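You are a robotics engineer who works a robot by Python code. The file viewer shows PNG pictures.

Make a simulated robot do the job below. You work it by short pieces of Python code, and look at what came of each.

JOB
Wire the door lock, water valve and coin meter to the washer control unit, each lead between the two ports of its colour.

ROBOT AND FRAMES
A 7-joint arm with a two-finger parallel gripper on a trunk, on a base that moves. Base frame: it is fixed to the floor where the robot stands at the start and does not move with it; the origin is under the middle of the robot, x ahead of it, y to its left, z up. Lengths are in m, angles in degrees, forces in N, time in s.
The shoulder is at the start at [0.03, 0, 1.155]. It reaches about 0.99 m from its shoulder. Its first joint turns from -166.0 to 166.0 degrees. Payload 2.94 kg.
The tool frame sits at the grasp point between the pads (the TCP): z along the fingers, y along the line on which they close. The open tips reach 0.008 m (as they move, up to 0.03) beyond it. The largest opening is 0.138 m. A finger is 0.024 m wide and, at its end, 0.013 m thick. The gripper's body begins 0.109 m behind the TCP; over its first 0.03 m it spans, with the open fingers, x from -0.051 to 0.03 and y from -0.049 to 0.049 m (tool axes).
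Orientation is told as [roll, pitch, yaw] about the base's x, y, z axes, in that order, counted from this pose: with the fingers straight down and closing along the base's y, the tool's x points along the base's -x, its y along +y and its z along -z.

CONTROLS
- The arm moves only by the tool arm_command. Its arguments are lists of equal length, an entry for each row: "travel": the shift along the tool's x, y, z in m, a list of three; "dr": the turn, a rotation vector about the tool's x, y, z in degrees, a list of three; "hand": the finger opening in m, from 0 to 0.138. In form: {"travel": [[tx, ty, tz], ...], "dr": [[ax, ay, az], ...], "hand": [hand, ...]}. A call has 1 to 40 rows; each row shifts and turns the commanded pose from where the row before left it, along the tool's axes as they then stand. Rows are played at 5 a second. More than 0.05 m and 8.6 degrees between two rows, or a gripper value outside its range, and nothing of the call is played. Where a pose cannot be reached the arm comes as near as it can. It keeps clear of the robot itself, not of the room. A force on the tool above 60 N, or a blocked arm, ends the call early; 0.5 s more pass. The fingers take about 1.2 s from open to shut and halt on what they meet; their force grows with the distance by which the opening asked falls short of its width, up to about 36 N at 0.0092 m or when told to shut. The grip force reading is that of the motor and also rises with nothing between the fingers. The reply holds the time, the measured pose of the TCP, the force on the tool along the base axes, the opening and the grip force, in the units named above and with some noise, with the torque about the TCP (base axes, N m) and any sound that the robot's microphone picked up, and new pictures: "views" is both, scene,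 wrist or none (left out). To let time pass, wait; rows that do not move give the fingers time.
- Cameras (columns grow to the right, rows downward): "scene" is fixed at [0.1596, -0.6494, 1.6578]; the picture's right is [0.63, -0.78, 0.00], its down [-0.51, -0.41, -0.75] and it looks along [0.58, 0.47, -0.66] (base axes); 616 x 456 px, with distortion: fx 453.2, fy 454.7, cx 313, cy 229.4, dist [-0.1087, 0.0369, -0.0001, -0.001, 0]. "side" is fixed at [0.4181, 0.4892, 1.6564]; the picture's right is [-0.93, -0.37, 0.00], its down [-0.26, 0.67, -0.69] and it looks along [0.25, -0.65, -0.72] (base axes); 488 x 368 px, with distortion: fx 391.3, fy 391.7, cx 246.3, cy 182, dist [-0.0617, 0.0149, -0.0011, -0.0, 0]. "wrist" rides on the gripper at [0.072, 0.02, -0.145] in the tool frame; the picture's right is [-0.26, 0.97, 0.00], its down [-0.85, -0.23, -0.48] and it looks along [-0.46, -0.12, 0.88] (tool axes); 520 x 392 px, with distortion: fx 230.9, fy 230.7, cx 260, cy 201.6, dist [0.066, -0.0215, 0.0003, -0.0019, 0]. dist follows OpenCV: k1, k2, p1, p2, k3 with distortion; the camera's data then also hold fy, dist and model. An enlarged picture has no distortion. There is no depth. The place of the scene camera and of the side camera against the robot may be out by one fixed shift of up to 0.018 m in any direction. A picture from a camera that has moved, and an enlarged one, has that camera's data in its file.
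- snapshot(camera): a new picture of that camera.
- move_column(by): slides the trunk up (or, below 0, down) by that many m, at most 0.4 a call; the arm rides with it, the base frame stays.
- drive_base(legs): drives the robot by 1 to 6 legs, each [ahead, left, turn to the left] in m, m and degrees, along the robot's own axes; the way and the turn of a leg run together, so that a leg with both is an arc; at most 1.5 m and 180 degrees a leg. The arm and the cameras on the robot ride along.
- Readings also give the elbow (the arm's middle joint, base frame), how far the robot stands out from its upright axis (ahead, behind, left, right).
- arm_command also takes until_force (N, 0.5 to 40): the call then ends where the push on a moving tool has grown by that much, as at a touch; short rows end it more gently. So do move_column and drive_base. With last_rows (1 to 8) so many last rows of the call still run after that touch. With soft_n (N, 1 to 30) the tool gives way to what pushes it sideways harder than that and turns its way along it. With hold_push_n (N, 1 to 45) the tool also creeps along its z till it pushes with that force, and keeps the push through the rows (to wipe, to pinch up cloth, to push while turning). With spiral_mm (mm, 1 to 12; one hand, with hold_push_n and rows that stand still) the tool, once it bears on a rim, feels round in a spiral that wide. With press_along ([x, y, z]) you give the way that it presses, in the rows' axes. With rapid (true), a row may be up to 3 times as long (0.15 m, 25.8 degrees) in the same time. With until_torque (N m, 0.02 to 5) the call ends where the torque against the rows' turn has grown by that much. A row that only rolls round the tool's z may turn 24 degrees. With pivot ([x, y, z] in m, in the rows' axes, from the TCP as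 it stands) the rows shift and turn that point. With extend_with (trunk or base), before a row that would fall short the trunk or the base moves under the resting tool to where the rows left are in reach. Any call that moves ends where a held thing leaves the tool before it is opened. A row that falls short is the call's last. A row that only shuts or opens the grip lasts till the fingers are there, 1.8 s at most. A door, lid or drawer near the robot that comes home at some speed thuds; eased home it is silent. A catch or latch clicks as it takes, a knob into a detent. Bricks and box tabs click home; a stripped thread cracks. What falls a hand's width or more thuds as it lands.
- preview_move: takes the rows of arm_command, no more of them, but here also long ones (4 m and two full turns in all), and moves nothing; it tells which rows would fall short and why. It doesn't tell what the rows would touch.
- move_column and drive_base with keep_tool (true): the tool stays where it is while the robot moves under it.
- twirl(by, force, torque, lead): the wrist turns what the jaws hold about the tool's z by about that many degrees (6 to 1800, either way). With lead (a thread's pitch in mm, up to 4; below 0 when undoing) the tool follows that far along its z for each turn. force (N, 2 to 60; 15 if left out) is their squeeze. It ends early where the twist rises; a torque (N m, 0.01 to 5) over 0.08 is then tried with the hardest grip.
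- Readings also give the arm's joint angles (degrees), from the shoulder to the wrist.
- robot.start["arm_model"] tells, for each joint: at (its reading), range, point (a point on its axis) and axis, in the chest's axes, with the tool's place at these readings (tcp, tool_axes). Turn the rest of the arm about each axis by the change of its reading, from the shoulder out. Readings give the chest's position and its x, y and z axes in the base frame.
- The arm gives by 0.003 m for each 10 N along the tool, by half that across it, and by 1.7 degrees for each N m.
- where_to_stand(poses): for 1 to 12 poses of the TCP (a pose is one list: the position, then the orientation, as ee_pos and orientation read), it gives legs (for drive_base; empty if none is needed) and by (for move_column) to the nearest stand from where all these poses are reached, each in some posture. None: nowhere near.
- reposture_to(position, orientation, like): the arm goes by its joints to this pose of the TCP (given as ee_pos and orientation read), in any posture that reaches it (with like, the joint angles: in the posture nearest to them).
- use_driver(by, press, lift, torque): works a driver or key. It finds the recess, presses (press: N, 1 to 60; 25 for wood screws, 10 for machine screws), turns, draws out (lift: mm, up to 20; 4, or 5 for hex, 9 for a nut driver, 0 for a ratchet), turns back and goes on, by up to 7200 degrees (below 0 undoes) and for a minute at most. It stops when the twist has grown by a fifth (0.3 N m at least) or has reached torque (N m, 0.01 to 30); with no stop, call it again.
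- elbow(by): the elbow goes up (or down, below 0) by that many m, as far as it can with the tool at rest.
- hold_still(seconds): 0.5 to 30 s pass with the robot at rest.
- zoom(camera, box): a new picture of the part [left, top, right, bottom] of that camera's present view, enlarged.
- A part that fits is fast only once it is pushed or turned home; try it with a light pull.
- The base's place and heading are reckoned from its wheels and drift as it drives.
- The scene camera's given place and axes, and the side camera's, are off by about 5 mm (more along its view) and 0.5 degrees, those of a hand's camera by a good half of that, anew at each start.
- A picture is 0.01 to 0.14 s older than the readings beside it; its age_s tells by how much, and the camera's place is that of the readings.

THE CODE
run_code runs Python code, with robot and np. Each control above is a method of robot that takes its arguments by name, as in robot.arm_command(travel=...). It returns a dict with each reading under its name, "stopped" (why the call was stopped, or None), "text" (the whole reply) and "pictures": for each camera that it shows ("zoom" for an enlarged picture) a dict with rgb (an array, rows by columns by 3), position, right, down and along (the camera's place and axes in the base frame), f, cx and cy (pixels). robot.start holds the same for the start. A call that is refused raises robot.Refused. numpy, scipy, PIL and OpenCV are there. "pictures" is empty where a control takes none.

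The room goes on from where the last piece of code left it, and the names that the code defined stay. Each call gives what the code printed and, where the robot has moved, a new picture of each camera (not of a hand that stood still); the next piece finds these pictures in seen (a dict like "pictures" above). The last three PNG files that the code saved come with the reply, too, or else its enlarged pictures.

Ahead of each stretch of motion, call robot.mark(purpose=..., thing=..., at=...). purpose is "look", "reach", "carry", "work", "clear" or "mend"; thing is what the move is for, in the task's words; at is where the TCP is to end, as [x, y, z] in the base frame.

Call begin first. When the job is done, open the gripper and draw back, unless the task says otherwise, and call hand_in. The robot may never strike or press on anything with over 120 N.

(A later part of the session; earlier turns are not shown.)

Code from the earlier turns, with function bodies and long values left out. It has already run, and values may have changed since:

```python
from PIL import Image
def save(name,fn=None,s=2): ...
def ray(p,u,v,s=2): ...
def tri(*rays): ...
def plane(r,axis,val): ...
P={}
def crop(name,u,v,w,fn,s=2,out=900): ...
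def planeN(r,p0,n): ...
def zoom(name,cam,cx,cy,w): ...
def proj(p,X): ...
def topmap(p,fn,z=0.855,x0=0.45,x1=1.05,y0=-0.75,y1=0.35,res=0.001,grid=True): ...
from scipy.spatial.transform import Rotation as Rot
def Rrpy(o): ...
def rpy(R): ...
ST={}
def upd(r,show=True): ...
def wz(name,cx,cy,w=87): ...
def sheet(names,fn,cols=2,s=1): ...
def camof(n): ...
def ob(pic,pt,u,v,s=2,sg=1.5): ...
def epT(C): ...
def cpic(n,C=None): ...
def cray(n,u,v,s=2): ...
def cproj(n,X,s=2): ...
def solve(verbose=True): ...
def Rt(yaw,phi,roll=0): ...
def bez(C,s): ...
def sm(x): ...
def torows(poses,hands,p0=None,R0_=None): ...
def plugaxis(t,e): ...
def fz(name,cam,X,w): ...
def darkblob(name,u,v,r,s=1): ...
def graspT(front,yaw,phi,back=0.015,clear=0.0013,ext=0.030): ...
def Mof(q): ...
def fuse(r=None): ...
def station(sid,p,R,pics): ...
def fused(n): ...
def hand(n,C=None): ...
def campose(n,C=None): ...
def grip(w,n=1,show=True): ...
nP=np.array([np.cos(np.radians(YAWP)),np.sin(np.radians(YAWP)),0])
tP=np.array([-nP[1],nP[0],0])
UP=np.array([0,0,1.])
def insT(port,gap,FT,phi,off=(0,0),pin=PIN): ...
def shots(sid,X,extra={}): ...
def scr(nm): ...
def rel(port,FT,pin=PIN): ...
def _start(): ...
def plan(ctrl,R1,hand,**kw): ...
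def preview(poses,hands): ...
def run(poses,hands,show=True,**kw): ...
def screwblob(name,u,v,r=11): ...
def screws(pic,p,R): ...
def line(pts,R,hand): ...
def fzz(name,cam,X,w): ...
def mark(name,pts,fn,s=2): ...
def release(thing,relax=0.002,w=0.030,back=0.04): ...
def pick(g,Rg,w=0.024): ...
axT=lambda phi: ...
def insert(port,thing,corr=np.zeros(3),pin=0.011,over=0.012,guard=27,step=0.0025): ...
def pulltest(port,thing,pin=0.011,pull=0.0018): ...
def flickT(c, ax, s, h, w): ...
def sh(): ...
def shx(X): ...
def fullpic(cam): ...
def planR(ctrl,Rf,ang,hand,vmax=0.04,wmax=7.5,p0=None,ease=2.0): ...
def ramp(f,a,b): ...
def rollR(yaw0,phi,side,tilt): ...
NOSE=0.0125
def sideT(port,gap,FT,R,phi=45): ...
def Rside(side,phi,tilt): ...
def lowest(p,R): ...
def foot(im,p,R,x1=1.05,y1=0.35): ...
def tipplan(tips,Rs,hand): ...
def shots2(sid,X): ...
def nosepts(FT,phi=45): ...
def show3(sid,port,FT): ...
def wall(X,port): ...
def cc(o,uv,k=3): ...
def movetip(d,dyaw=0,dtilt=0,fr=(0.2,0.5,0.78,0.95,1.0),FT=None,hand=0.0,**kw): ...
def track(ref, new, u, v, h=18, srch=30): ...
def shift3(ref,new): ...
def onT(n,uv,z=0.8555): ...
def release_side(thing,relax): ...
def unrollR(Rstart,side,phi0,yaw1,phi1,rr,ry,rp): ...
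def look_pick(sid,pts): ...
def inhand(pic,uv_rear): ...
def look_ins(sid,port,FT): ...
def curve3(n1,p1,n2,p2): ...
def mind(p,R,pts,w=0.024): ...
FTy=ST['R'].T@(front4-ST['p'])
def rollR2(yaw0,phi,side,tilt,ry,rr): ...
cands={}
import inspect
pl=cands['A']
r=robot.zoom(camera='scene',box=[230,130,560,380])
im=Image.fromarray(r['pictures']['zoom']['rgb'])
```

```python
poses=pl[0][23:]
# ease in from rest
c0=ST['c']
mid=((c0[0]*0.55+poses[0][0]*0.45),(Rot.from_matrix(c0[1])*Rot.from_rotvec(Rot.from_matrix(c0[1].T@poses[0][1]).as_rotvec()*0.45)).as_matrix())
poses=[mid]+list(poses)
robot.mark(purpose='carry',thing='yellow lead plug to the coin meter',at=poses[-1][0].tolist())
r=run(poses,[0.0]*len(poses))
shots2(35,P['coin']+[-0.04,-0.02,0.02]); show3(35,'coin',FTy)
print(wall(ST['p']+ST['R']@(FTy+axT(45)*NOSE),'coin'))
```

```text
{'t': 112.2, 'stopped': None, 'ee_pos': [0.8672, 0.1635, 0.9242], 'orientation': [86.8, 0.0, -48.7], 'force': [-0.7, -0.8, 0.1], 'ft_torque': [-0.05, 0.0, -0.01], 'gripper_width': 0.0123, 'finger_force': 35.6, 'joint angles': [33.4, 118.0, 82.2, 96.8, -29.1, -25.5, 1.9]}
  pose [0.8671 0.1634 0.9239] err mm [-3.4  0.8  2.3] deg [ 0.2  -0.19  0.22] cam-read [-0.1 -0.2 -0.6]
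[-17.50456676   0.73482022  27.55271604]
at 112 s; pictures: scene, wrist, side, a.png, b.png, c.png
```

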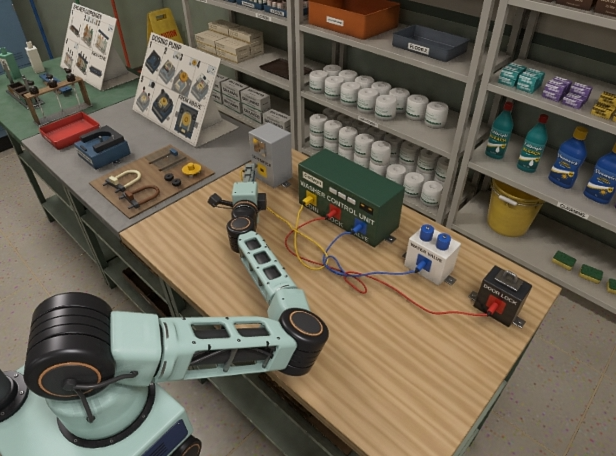

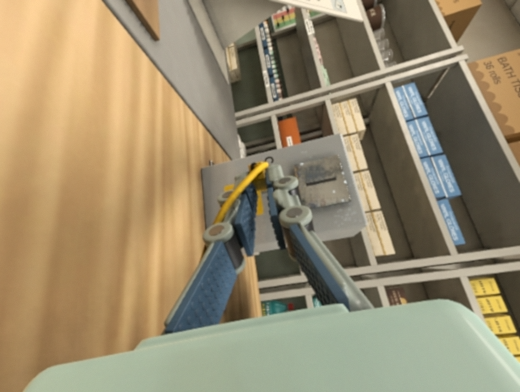

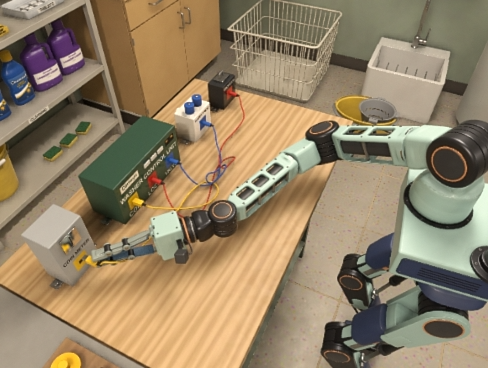

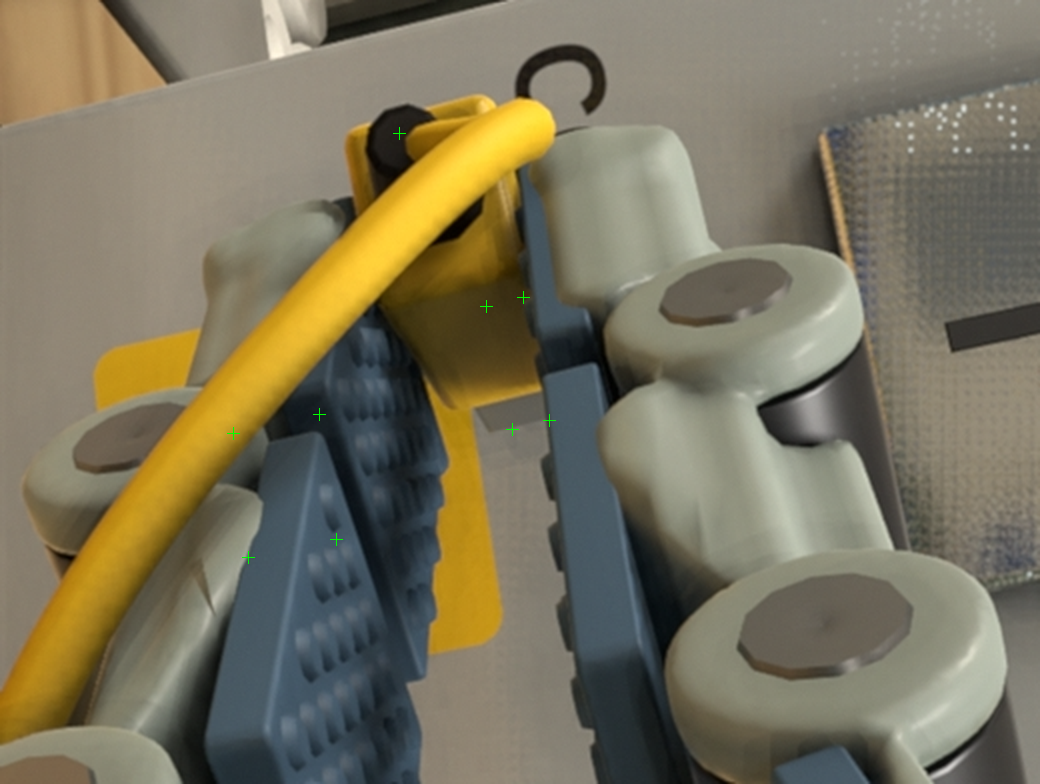

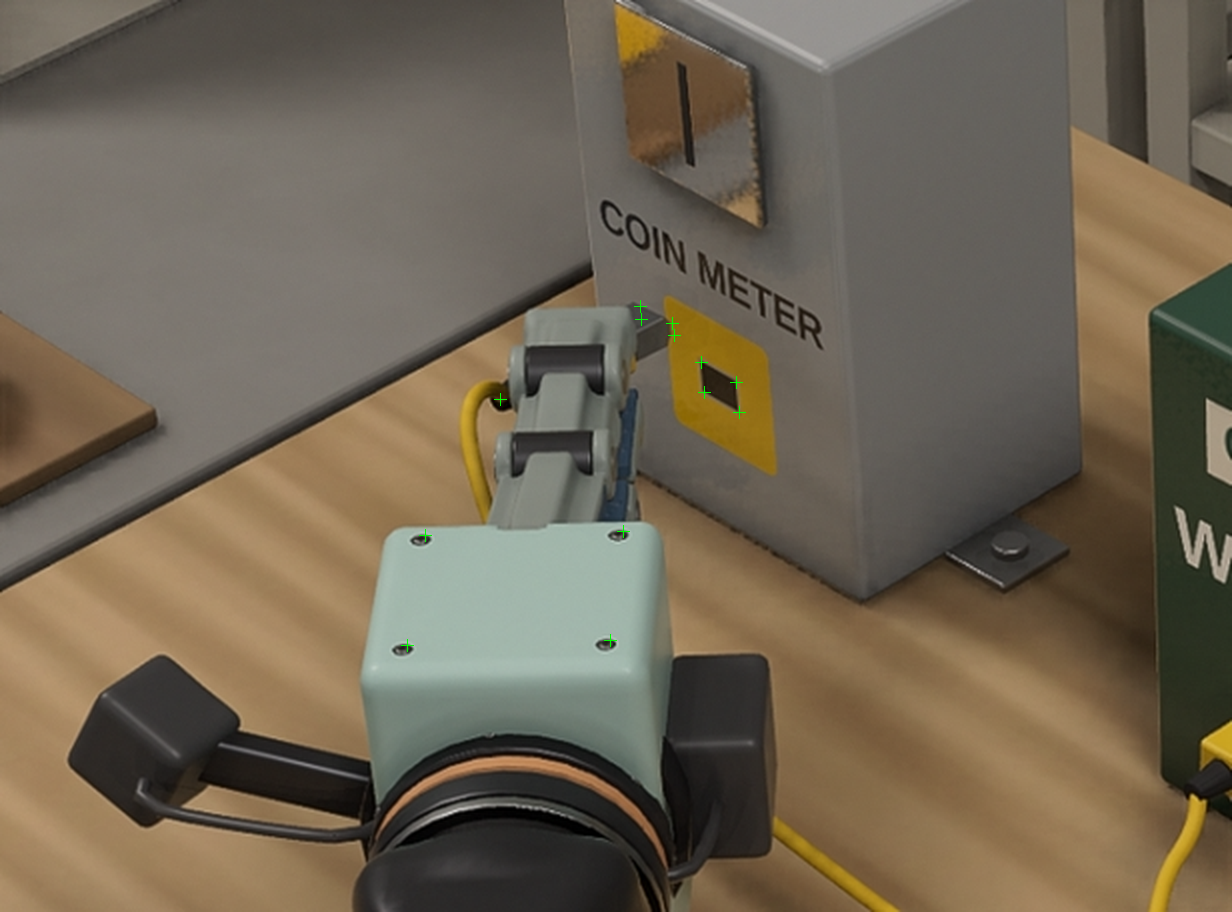

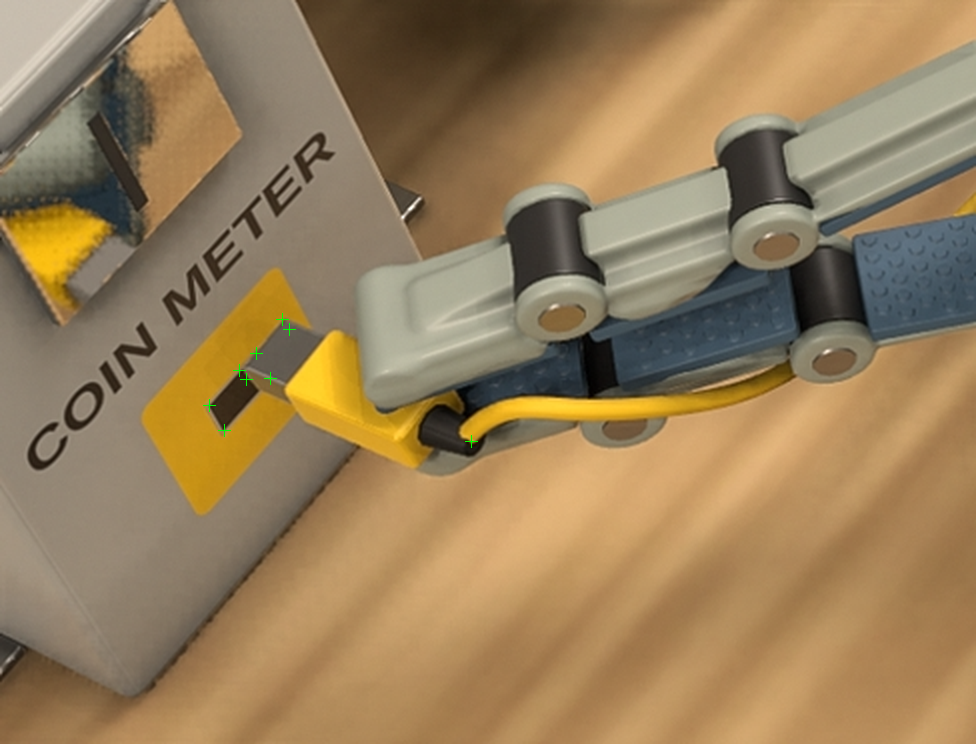

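```python
r=robot.zoom(camera='side',box=[80,170,230,283]); im=Image.fromarray(r['pictures']['zoom']['rgb']); im.resize((im.width*2,im.height*2),Image.BICUBIC).save('c.png')
crop('sc_g35',680,350,240,'a.png'); crop('sd_g35',280,380,240,'b.png')
print(lowest(*ST['c']), lowest(ST['p'],ST['R']))
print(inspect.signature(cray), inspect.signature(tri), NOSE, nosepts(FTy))
```

```text
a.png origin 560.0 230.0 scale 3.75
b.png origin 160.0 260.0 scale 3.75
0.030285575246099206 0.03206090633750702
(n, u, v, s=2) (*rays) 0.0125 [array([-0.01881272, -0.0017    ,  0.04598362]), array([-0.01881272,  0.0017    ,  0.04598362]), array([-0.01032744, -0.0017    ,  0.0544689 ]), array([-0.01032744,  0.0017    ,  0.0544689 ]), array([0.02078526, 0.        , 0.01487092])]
at 112 s; pictures: c.png, a.png, b.png
```

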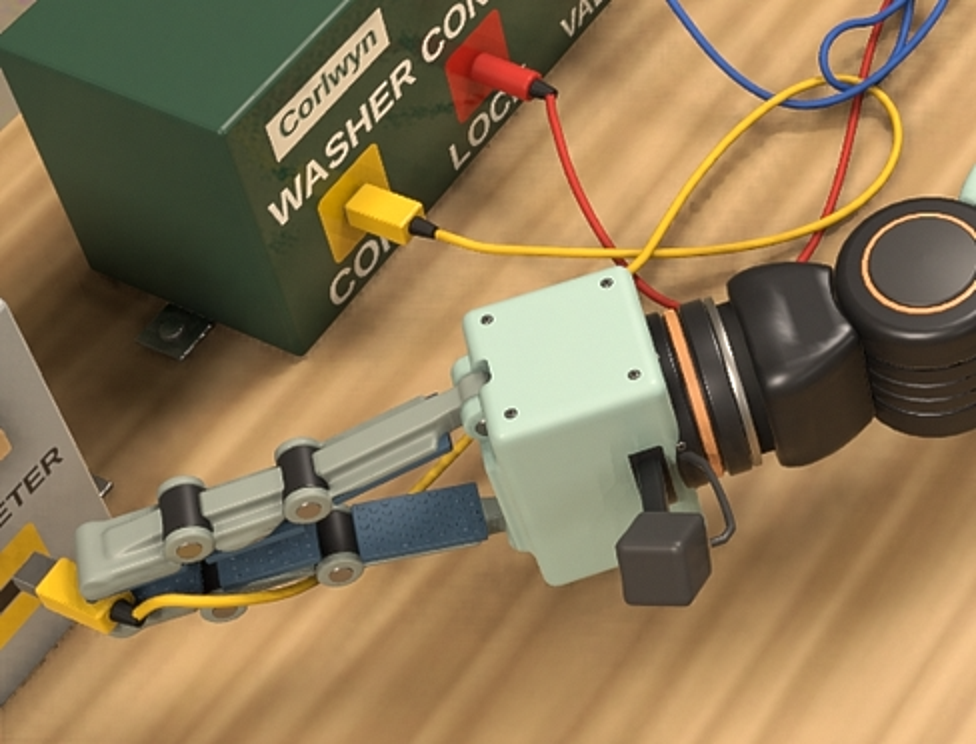

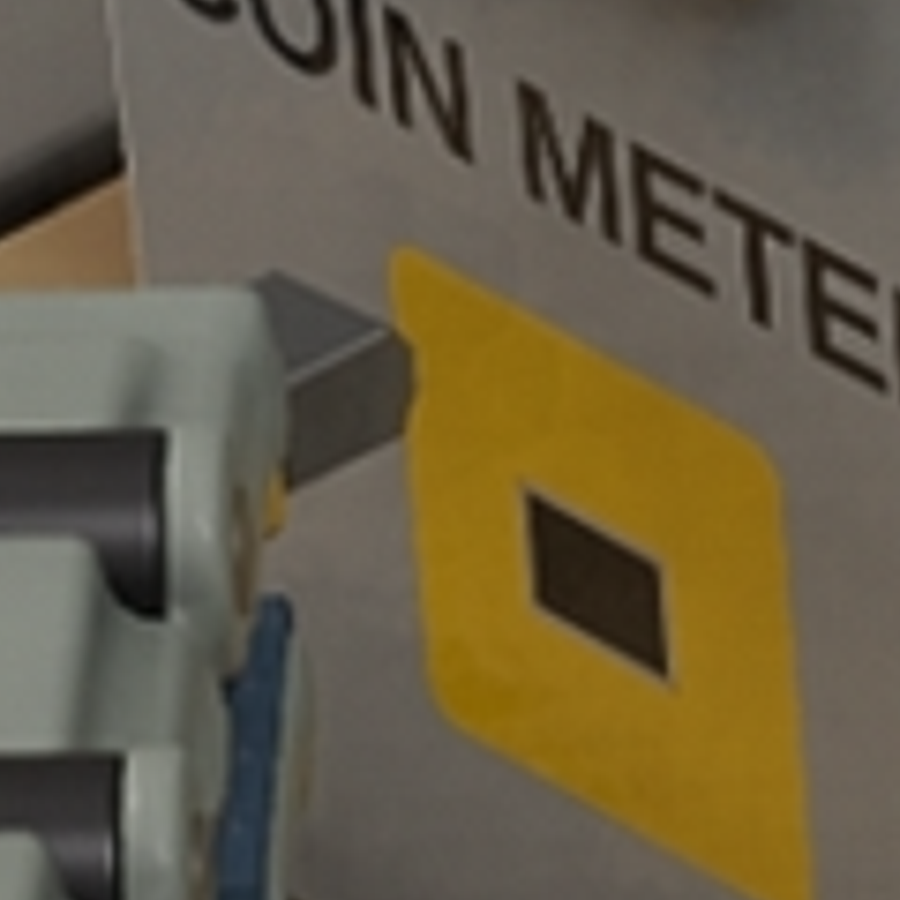

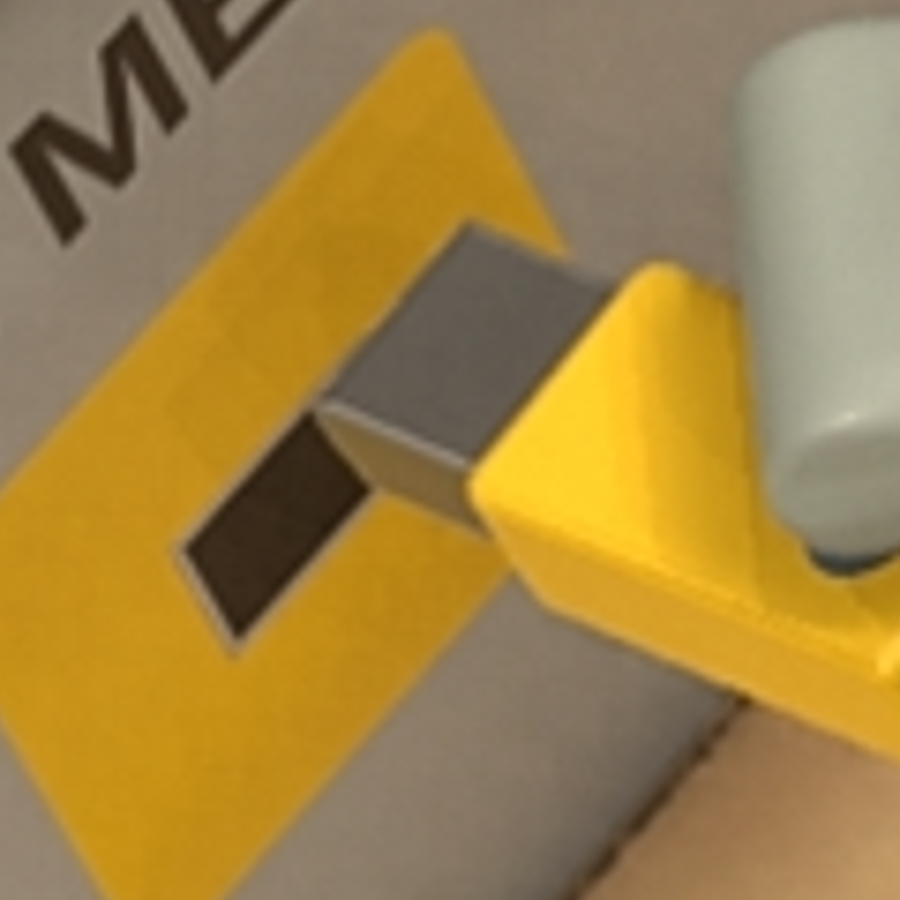

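```python
k=3.75; oS=(560,230); oD=(160,260)
def T2(sid,a,b,oS,oD,k): 
    X=tri(cray('sc_g%s'%sid,*cc(oS,a,k)),cray('sd_g%s'%sid,*cc(oD,b,k))); return X
for nm,a,b in [('holeTL',(526,489),(185,550)),('holeBL',(534,601),(237,640)),('holeTR',(658,568),(312,408)),('holeBR',(668,679),(372,487)),('noseTL',(274,270),(324,403)),('noseTR',(389,332),(470,222))]:
    X=T2(35,a,b,oS,oD,k); print(nm,X if not isinstance(X,tuple) else (wall(X[0],'coin').round(2),X[1:]))
```

```text
holeTL (array([-0.23,  6.85,  4.8 ]), ([np.float64(0.00013621294137023806), np.float64(0.0001362129413702892)],))
holeBL (array([-0.31,  6.84, -3.96]), ([np.float64(1.8559045091954554e-06), np.float64(1.855904509129033e-06)],))
holeTR (array([ 1.76, -3.59,  2.21]), ([np.float64(0.00024311988612259124), np.float64(0.00024311988612266478)],))
holeBR (array([ 1.4 , -4.18, -6.09]), ([np.float64(0.00013212357777733864), np.float64(0.00013212357777709016)],))
noseTL (array([-19.73,   6.65,  31.4 ]), ([np.float64(0.00016137472430571487), np.float64(0.00016137472430553272)],))
noseTR (array([-19.55,  -4.6 ,  31.77]), ([np.float64(6.421191982630159e-05), np.float64(6.421191982665866e-05)],))
at 112 s; pictures: none, as the robot has not moved
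```

```python
def onplane(ray,n,X0):
    o,d=ray; return o+d*((X0-o)@n)/(d@n)
Pw=P['coin']+nP*(-0.00027)
for nm,a in [('TL',(526,489)),('BL',(534,601)),('TR',(658,568)),('BR',(668,679))]:
    print(nm,wall(onplane(cray('sc_g35',*cc(oS,a,k)),nP,Pw),'coin').round(2))
crop('sd_g35',360,390,260,'a.png')
# footprint
p,R=ST['p'],ST['R']
print('tool axes',R.round(3))
for nm,x in [('body front -x',[-0.051,0,-0.109]),('body front +x',[0.03,0,-0.109]),('body rear -x',[-0.051,0,-0.18]),('body rear +x',[0.03,0,-0.18]),('knuckle',[0,0,-0.055])]:
    print(nm,(p+R@np.array(x)).round(3))
print({k:scr(k).round(4) for k in ['+tr','+tf','+br','+bf','-tr','-tf','-br','-bf']})
topmap(fullpic('side'),'b.png',z=0.851); topmap(fullpic('scene'),'c.png',z=0.851)
```

```text
TL [-0.27  6.65  5.03]
BL [-0.27  6.89 -4.01]
TR [-0.27 -6.31  4.68]
BR [-0.27 -6.34 -4.13]
a.png origin 230.0 260.0 scale 3.4615384615384617
tool axes [[-0.66   0.043  0.75 ]
 [ 0.751  0.037  0.659]
 [ 0.001  0.998 -0.056]]
body front -x [0.819 0.053 0.93 ]
body front +x [0.766 0.114 0.93 ]
body rear -x [0.766 0.006 0.934]
body rear +x [0.712 0.067 0.934]
knuckle [0.826 0.127 0.927]
{'+tr': array([ 0.0211,  0.0479, -0.1637]), '+tf': array([-0.021 ,  0.0479, -0.1637]), '+br': array([ 0.0211,  0.0479, -0.1216]), '+bf': array([-0.021 ,  0.0479, -0.1216]), '-tr': array([ 0.0211, -0.0479, -0.1637]), '-tf': array([-0.021 , -0.0479, -0.1637]), '-br': array([ 0.0211, -0.0479, -0.1216]), '-bf': array([-0.021 , -0.0479, -0.1216])}
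at 112 s; pictures: a.png, b.png, c.png
```

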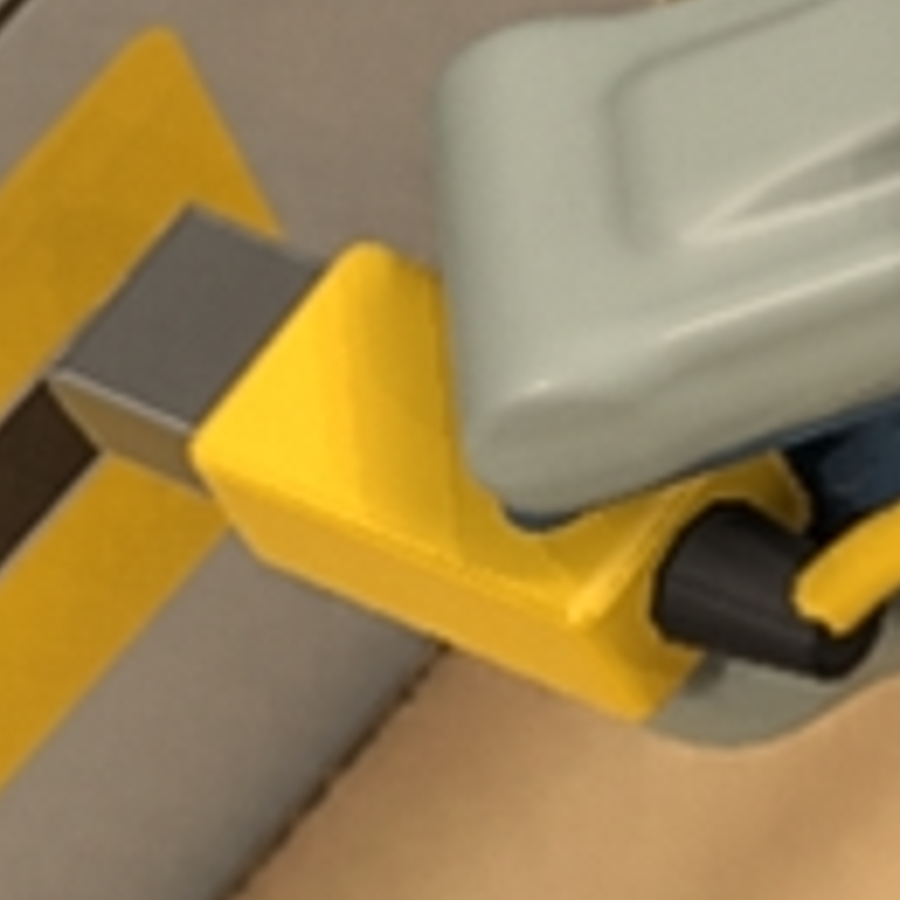

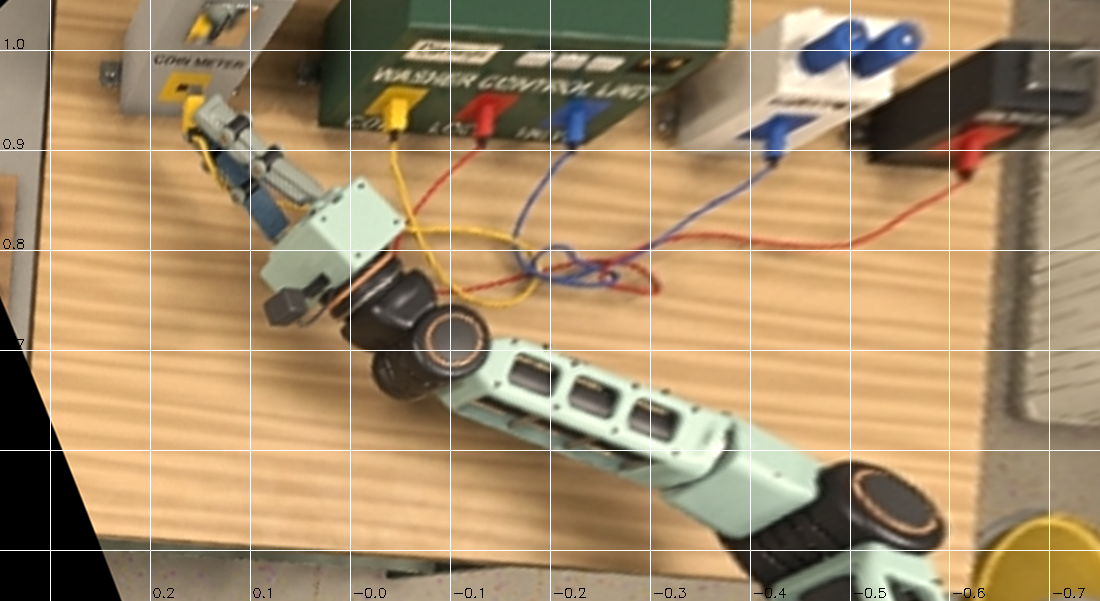

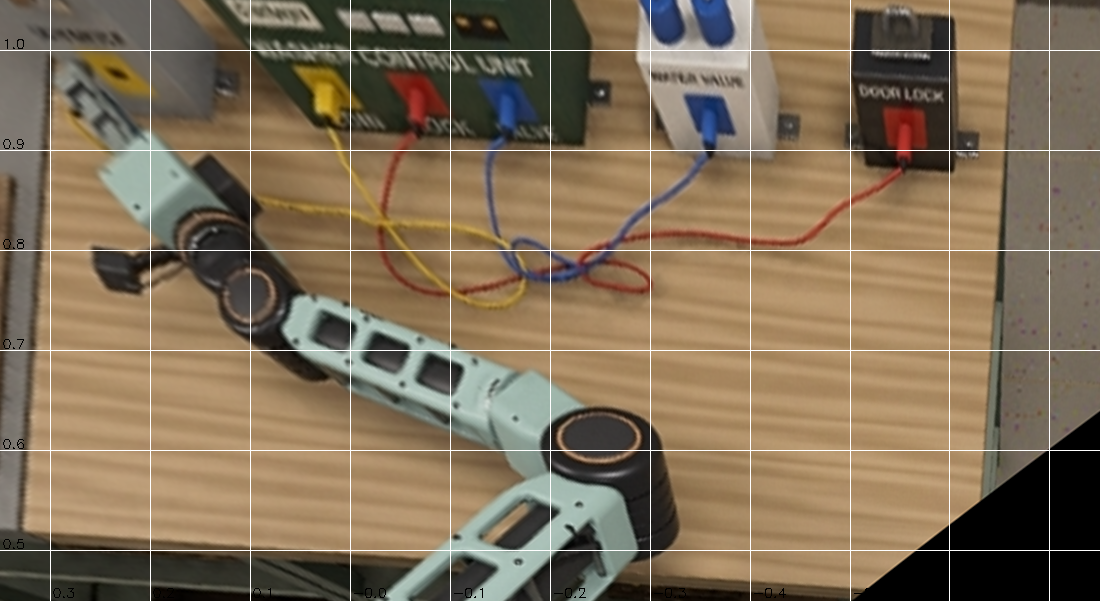

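```python
ax=R@axT(45); print('model axis',ax.round(4),'yaw rel',np.degrees(np.arctan2(ax@tP,ax@nP)).round(2))
up_=R[:,1]; k2=900/260; o2=(230,260)
tipc=P['coin']+nP*(-0.0176)+tP*0.00102+UP*0.0277
def edge(a,b,h):
    A=onplane(cray('sd_g35',*cc(o2,a,k2)),up_,tipc+up_*h); B=onplane(cray('sd_g35',*cc(o2,b,k2)),up_,tipc+up_*h)
    d=A-B; print(wall(A,'coin').round(2),wall(B,'coin').round(2),'yaw',np.degrees(np.arctan2(d@tP,d@nP)).round(2))
edge((275,571),(610,712),-0.0055)
edge((215,466),(560,616),0.0055)
edge((60,372),(190,430),0.0039)
edge((195,204),(322,260),0.0039)
# tail end
print('tail', wall(tri(cray('sc_g35',498,398),cray('sd_g35',473,440))[0],'coin').round(2))
print('model tail',wall(p+R@nosepts(FTy)[4],'coin').round(2),'model tip',wall(p+R@(FTy+axT(45)*NOSE),'coin').round(2))
```

```text
model axis [ 0.9971 -0.0654 -0.0402] yaw rel 0.18
[-33.04   8.2   22.53] [-56.07   7.68  23.47] yaw 1.29
[-33.29   8.44  33.54] [-57.03   8.18  34.5 ] yaw 0.64
[-20.15   6.66  31.48] [-29.32   6.64  31.85] yaw 0.15
[-19.71  -4.69  31.92] [-28.72  -4.71  32.28] yaw 0.12
tail [-68.1    0.47  30.13]
model tail [-67.46   0.58  29.56] model tip [-17.5    0.73  27.55]
at 112 s; pictures: none, as the robot has not moved
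```

```python
e=ST['c'][0]+nP*0.011-tP*0.0005-UP*0.0265
robot.mark(purpose='carry',thing='yellow lead plug to the coin meter',at=e.tolist())
r=movetip((11,-0.5,-26.5),dyaw=-0.4,FT=FTy,fr=(0.12,0.3,0.5,0.7,0.86,0.96,1.0),until_force=6)
shots2(36,P['coin']+[-0.04,-0.02,0.01]); show3(36,'coin',FTy)
print(wall(ST['p']+ST['R']@(FTy+axT(45)*NOSE),'coin'), lowest(ST['p'],ST['R']))
print(cproj('sc_g36',P['coin']),cproj('sd_g36',P['coin']))
```

```text
{'t': 114.1, 'stopped': None, 'ee_pos': [0.8796, 0.1614, 0.8979], 'orientation': [86.8, -0.1, -49.1], 'force': [0.4, -0.6, 0.1], 'ft_torque': [-0.02, 0.0, 0.01], 'gripper_width': 0.0123, 'finger_force': 35.8, 'joint angles': [31.0, 114.2, 76.2, 91.8, -41.5, -27.4, 19.7]}
  pose [0.8782 0.1608 0.8975] err mm [-3.1 -0.9  2.4] deg [ 0.12 -0.26  0.17] cam-read [-2.3 -1.1 -0.7]
[-6.08909052 -1.46735728  1.20767073] 0.005642570565678073
[718.24704513 352.46949146] [226.07833415 362.71184569]
at 114 s; pictures: scene, wrist, side, a.png, b.png, c.png
```

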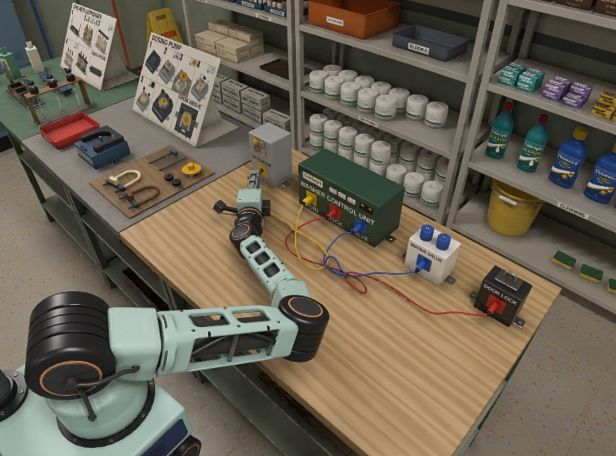

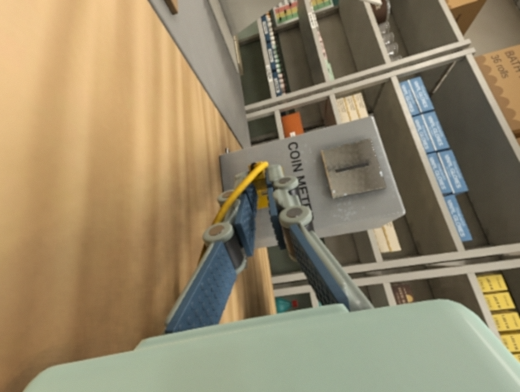

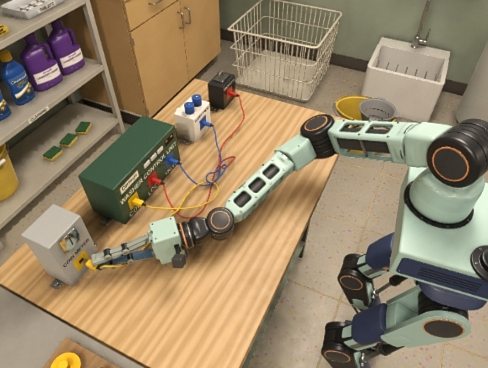

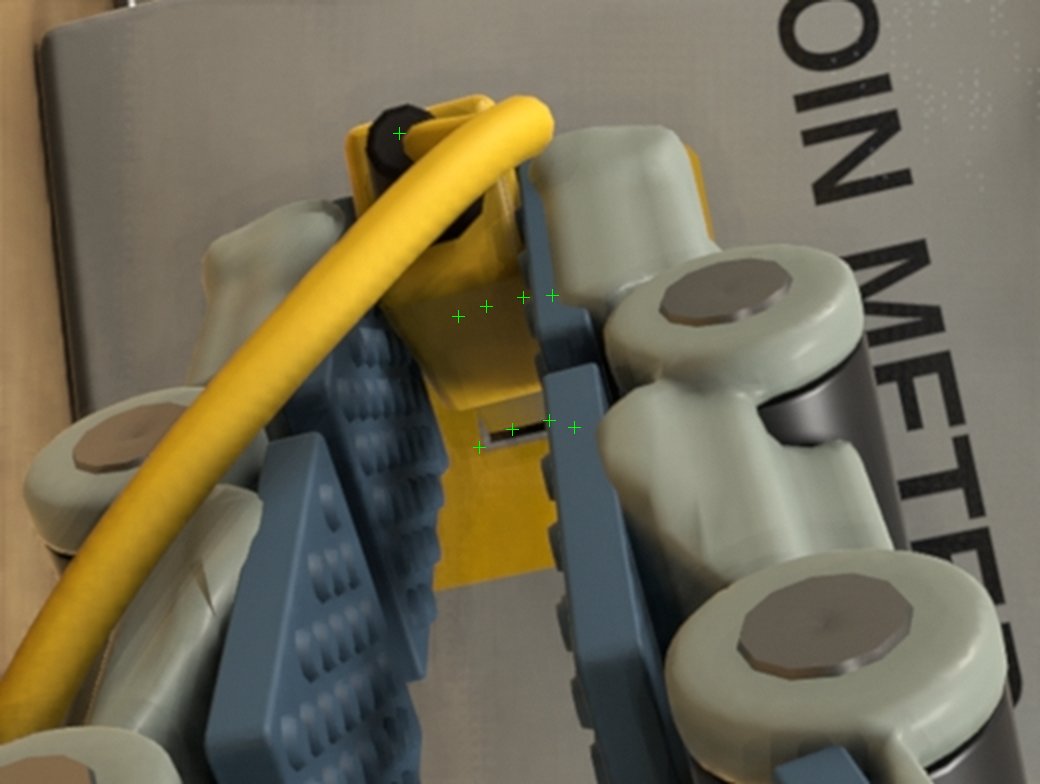

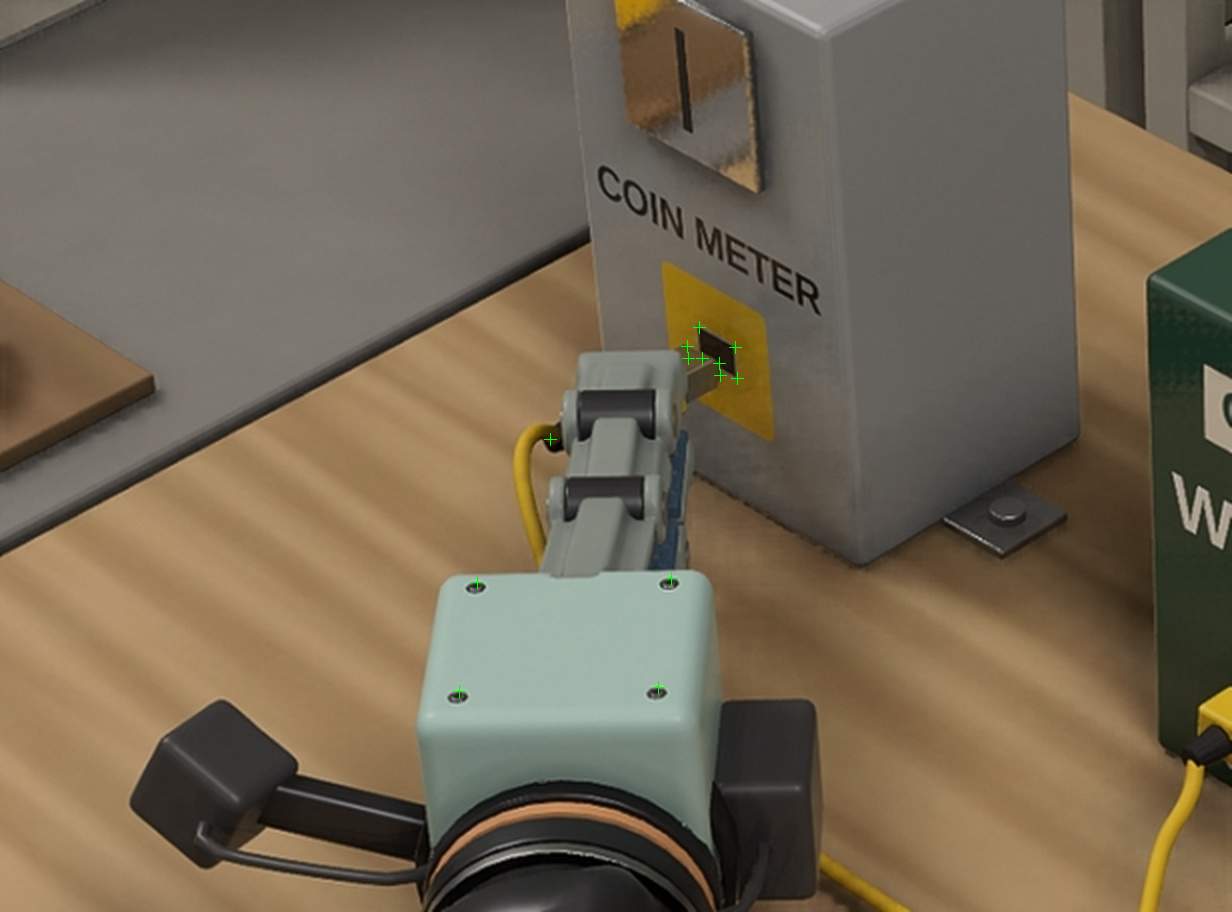

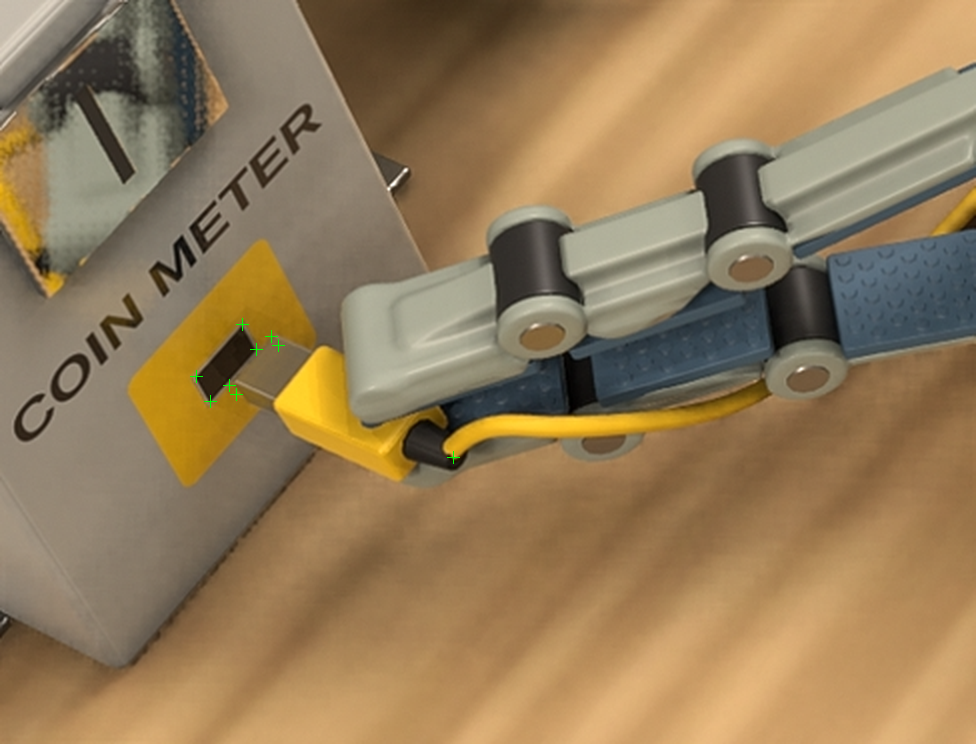

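```python
crop('sc_g36',705,360,150,'a.png'); crop('sd_g36',255,370,150,'b.png')
```

```text
a.png origin 630.0 285.0 scale 6.0
b.png origin 180.0 295.0 scale 6.0
at 114 s; pictures: a.png, b.png
```

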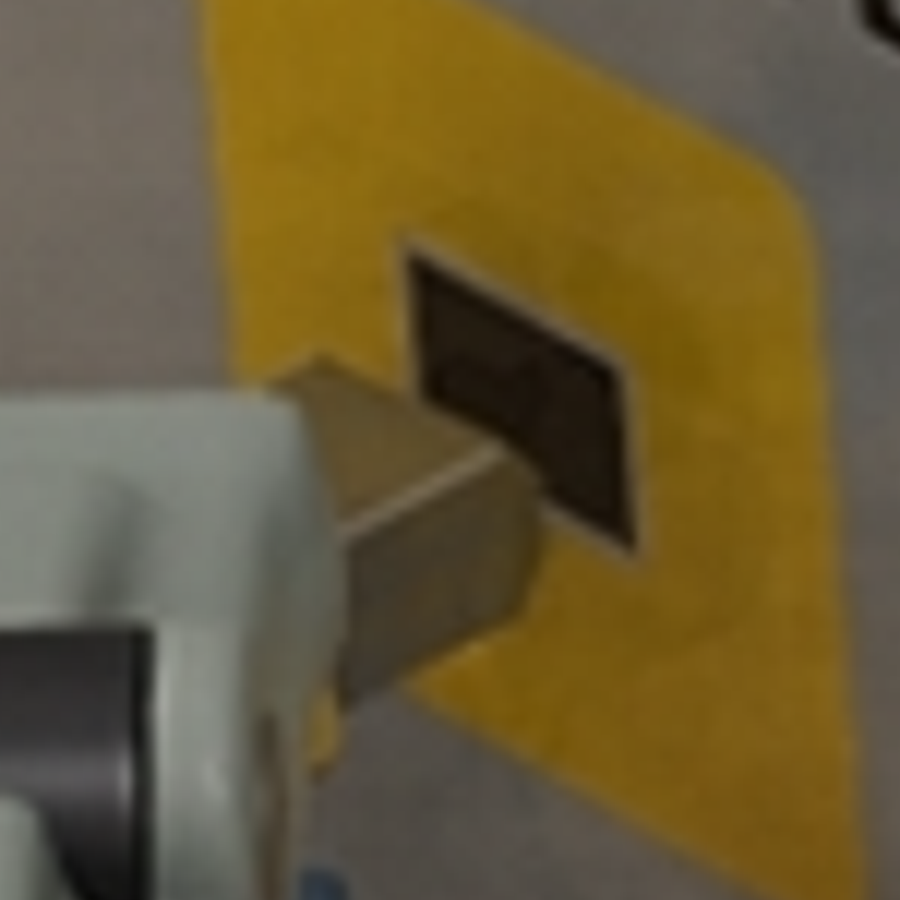

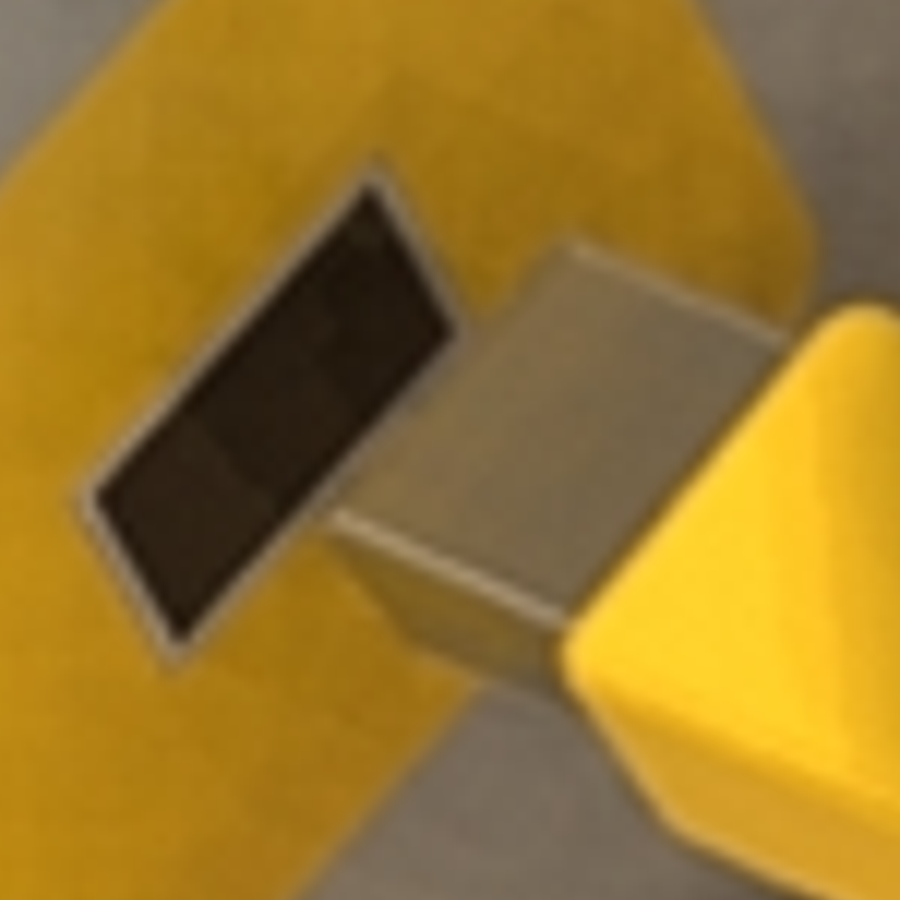

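```python
oS=(630,285); oD=(180,295); k=6
W={}
for nm,a,b in [('holeTL',(407,247),(91,500)),('holeTR',(619,372),(371,182)),('holeBR',(635,552),(455,332)),('noseTL',(322,354),(334,515)),('noseTR',(504,450),(570,240)),('noseBR',(520,612),None)]:
    if b is None: continue
    X=T2(36,a,b,oS,oD,k); W[nm]=wall(X[0],'coin'); print(nm,W[nm].round(2),np.round(X[1][0]*1e3,2))
Pw=P['coin']+nP*(-0.0003)
for nm,b in [('TL',(91,500)),('TR',(371,182)),('BR',(455,332)),('BL',(179,650))]:
    print(nm,wall(onplane(cray('sd_g36',*cc(oD,b,k)),nP,Pw),'coin').round(2))
nt=(W['noseTL']+W['noseTR'])/2; ht=(W['holeTL']+W['holeTR'])/2
print('nose top',nt.round(2),'hole top',ht.round(2))
```

```text
holeTL [-0.25  6.97  4.83] 0.08
holeTR [-0.26 -6.21  4.78] 0.06
holeBR [-0.27 -6.23 -4.16] 0.05
noseTL [-7.64  3.99  4.58] 0.01
noseTR [-7.65 -7.23  4.96] 0.04
TL [-0.3   6.97  4.76]
TR [-0.3  -6.17  4.94]
BR [-0.3  -6.2  -4.04]
BL [-0.3   6.92 -4.3 ]
nose top [-7.64 -1.62  4.77] hole top [-0.26  0.38  4.81]
at 114 s; pictures: none, as the robot has not moved
```

```python
e=ST['c'][0]+nP*0.003+tP*0.00215-UP*0.0005
robot.mark(purpose='carry',thing='yellow lead plug to the coin meter',at=e.tolist())
r=movetip((3,2.15,-0.5),FT=FTy,fr=(0.4,0.8,1.0))
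shots2(37,P['coin']+[-0.04,-0.02,0.01])
crop('sc_g37',705,360,150,'a.png'); crop('sd_g37',255,370,150,'b.png'); show3 
mark('w37_p',[ST['p']+ST['R']@x for x in nosepts(FTy)],'c.png')
```

```text
{'t': 115.2, 'stopped': None, 'ee_pos': [0.8826, 0.1625, 0.8976], 'orientation': [86.8, 0.0, -49.1], 'force': [-0.6, -0.6, 0.0], 'ft_torque': [0.02, 0.01, 0.0], 'gripper_width': 0.0123, 'finger_force': 36.0, 'joint angles': [29.6, 111.1, 73.5, 91.0, -43.3, -29.4, 25.5]}
  pose [0.8823 0.1625 0.8958] err mm [-2.2 -1.1  1.2] deg [ 0.17 -0.2   0.18] cam-read [-0.6 -0.  -3. ]
a.png origin 630.0 285.0 scale 6.0
b.png origin 180.0 295.0 scale 6.0
at 115 s; pictures: scene, wrist, side, a.png, b.png, c.png
```

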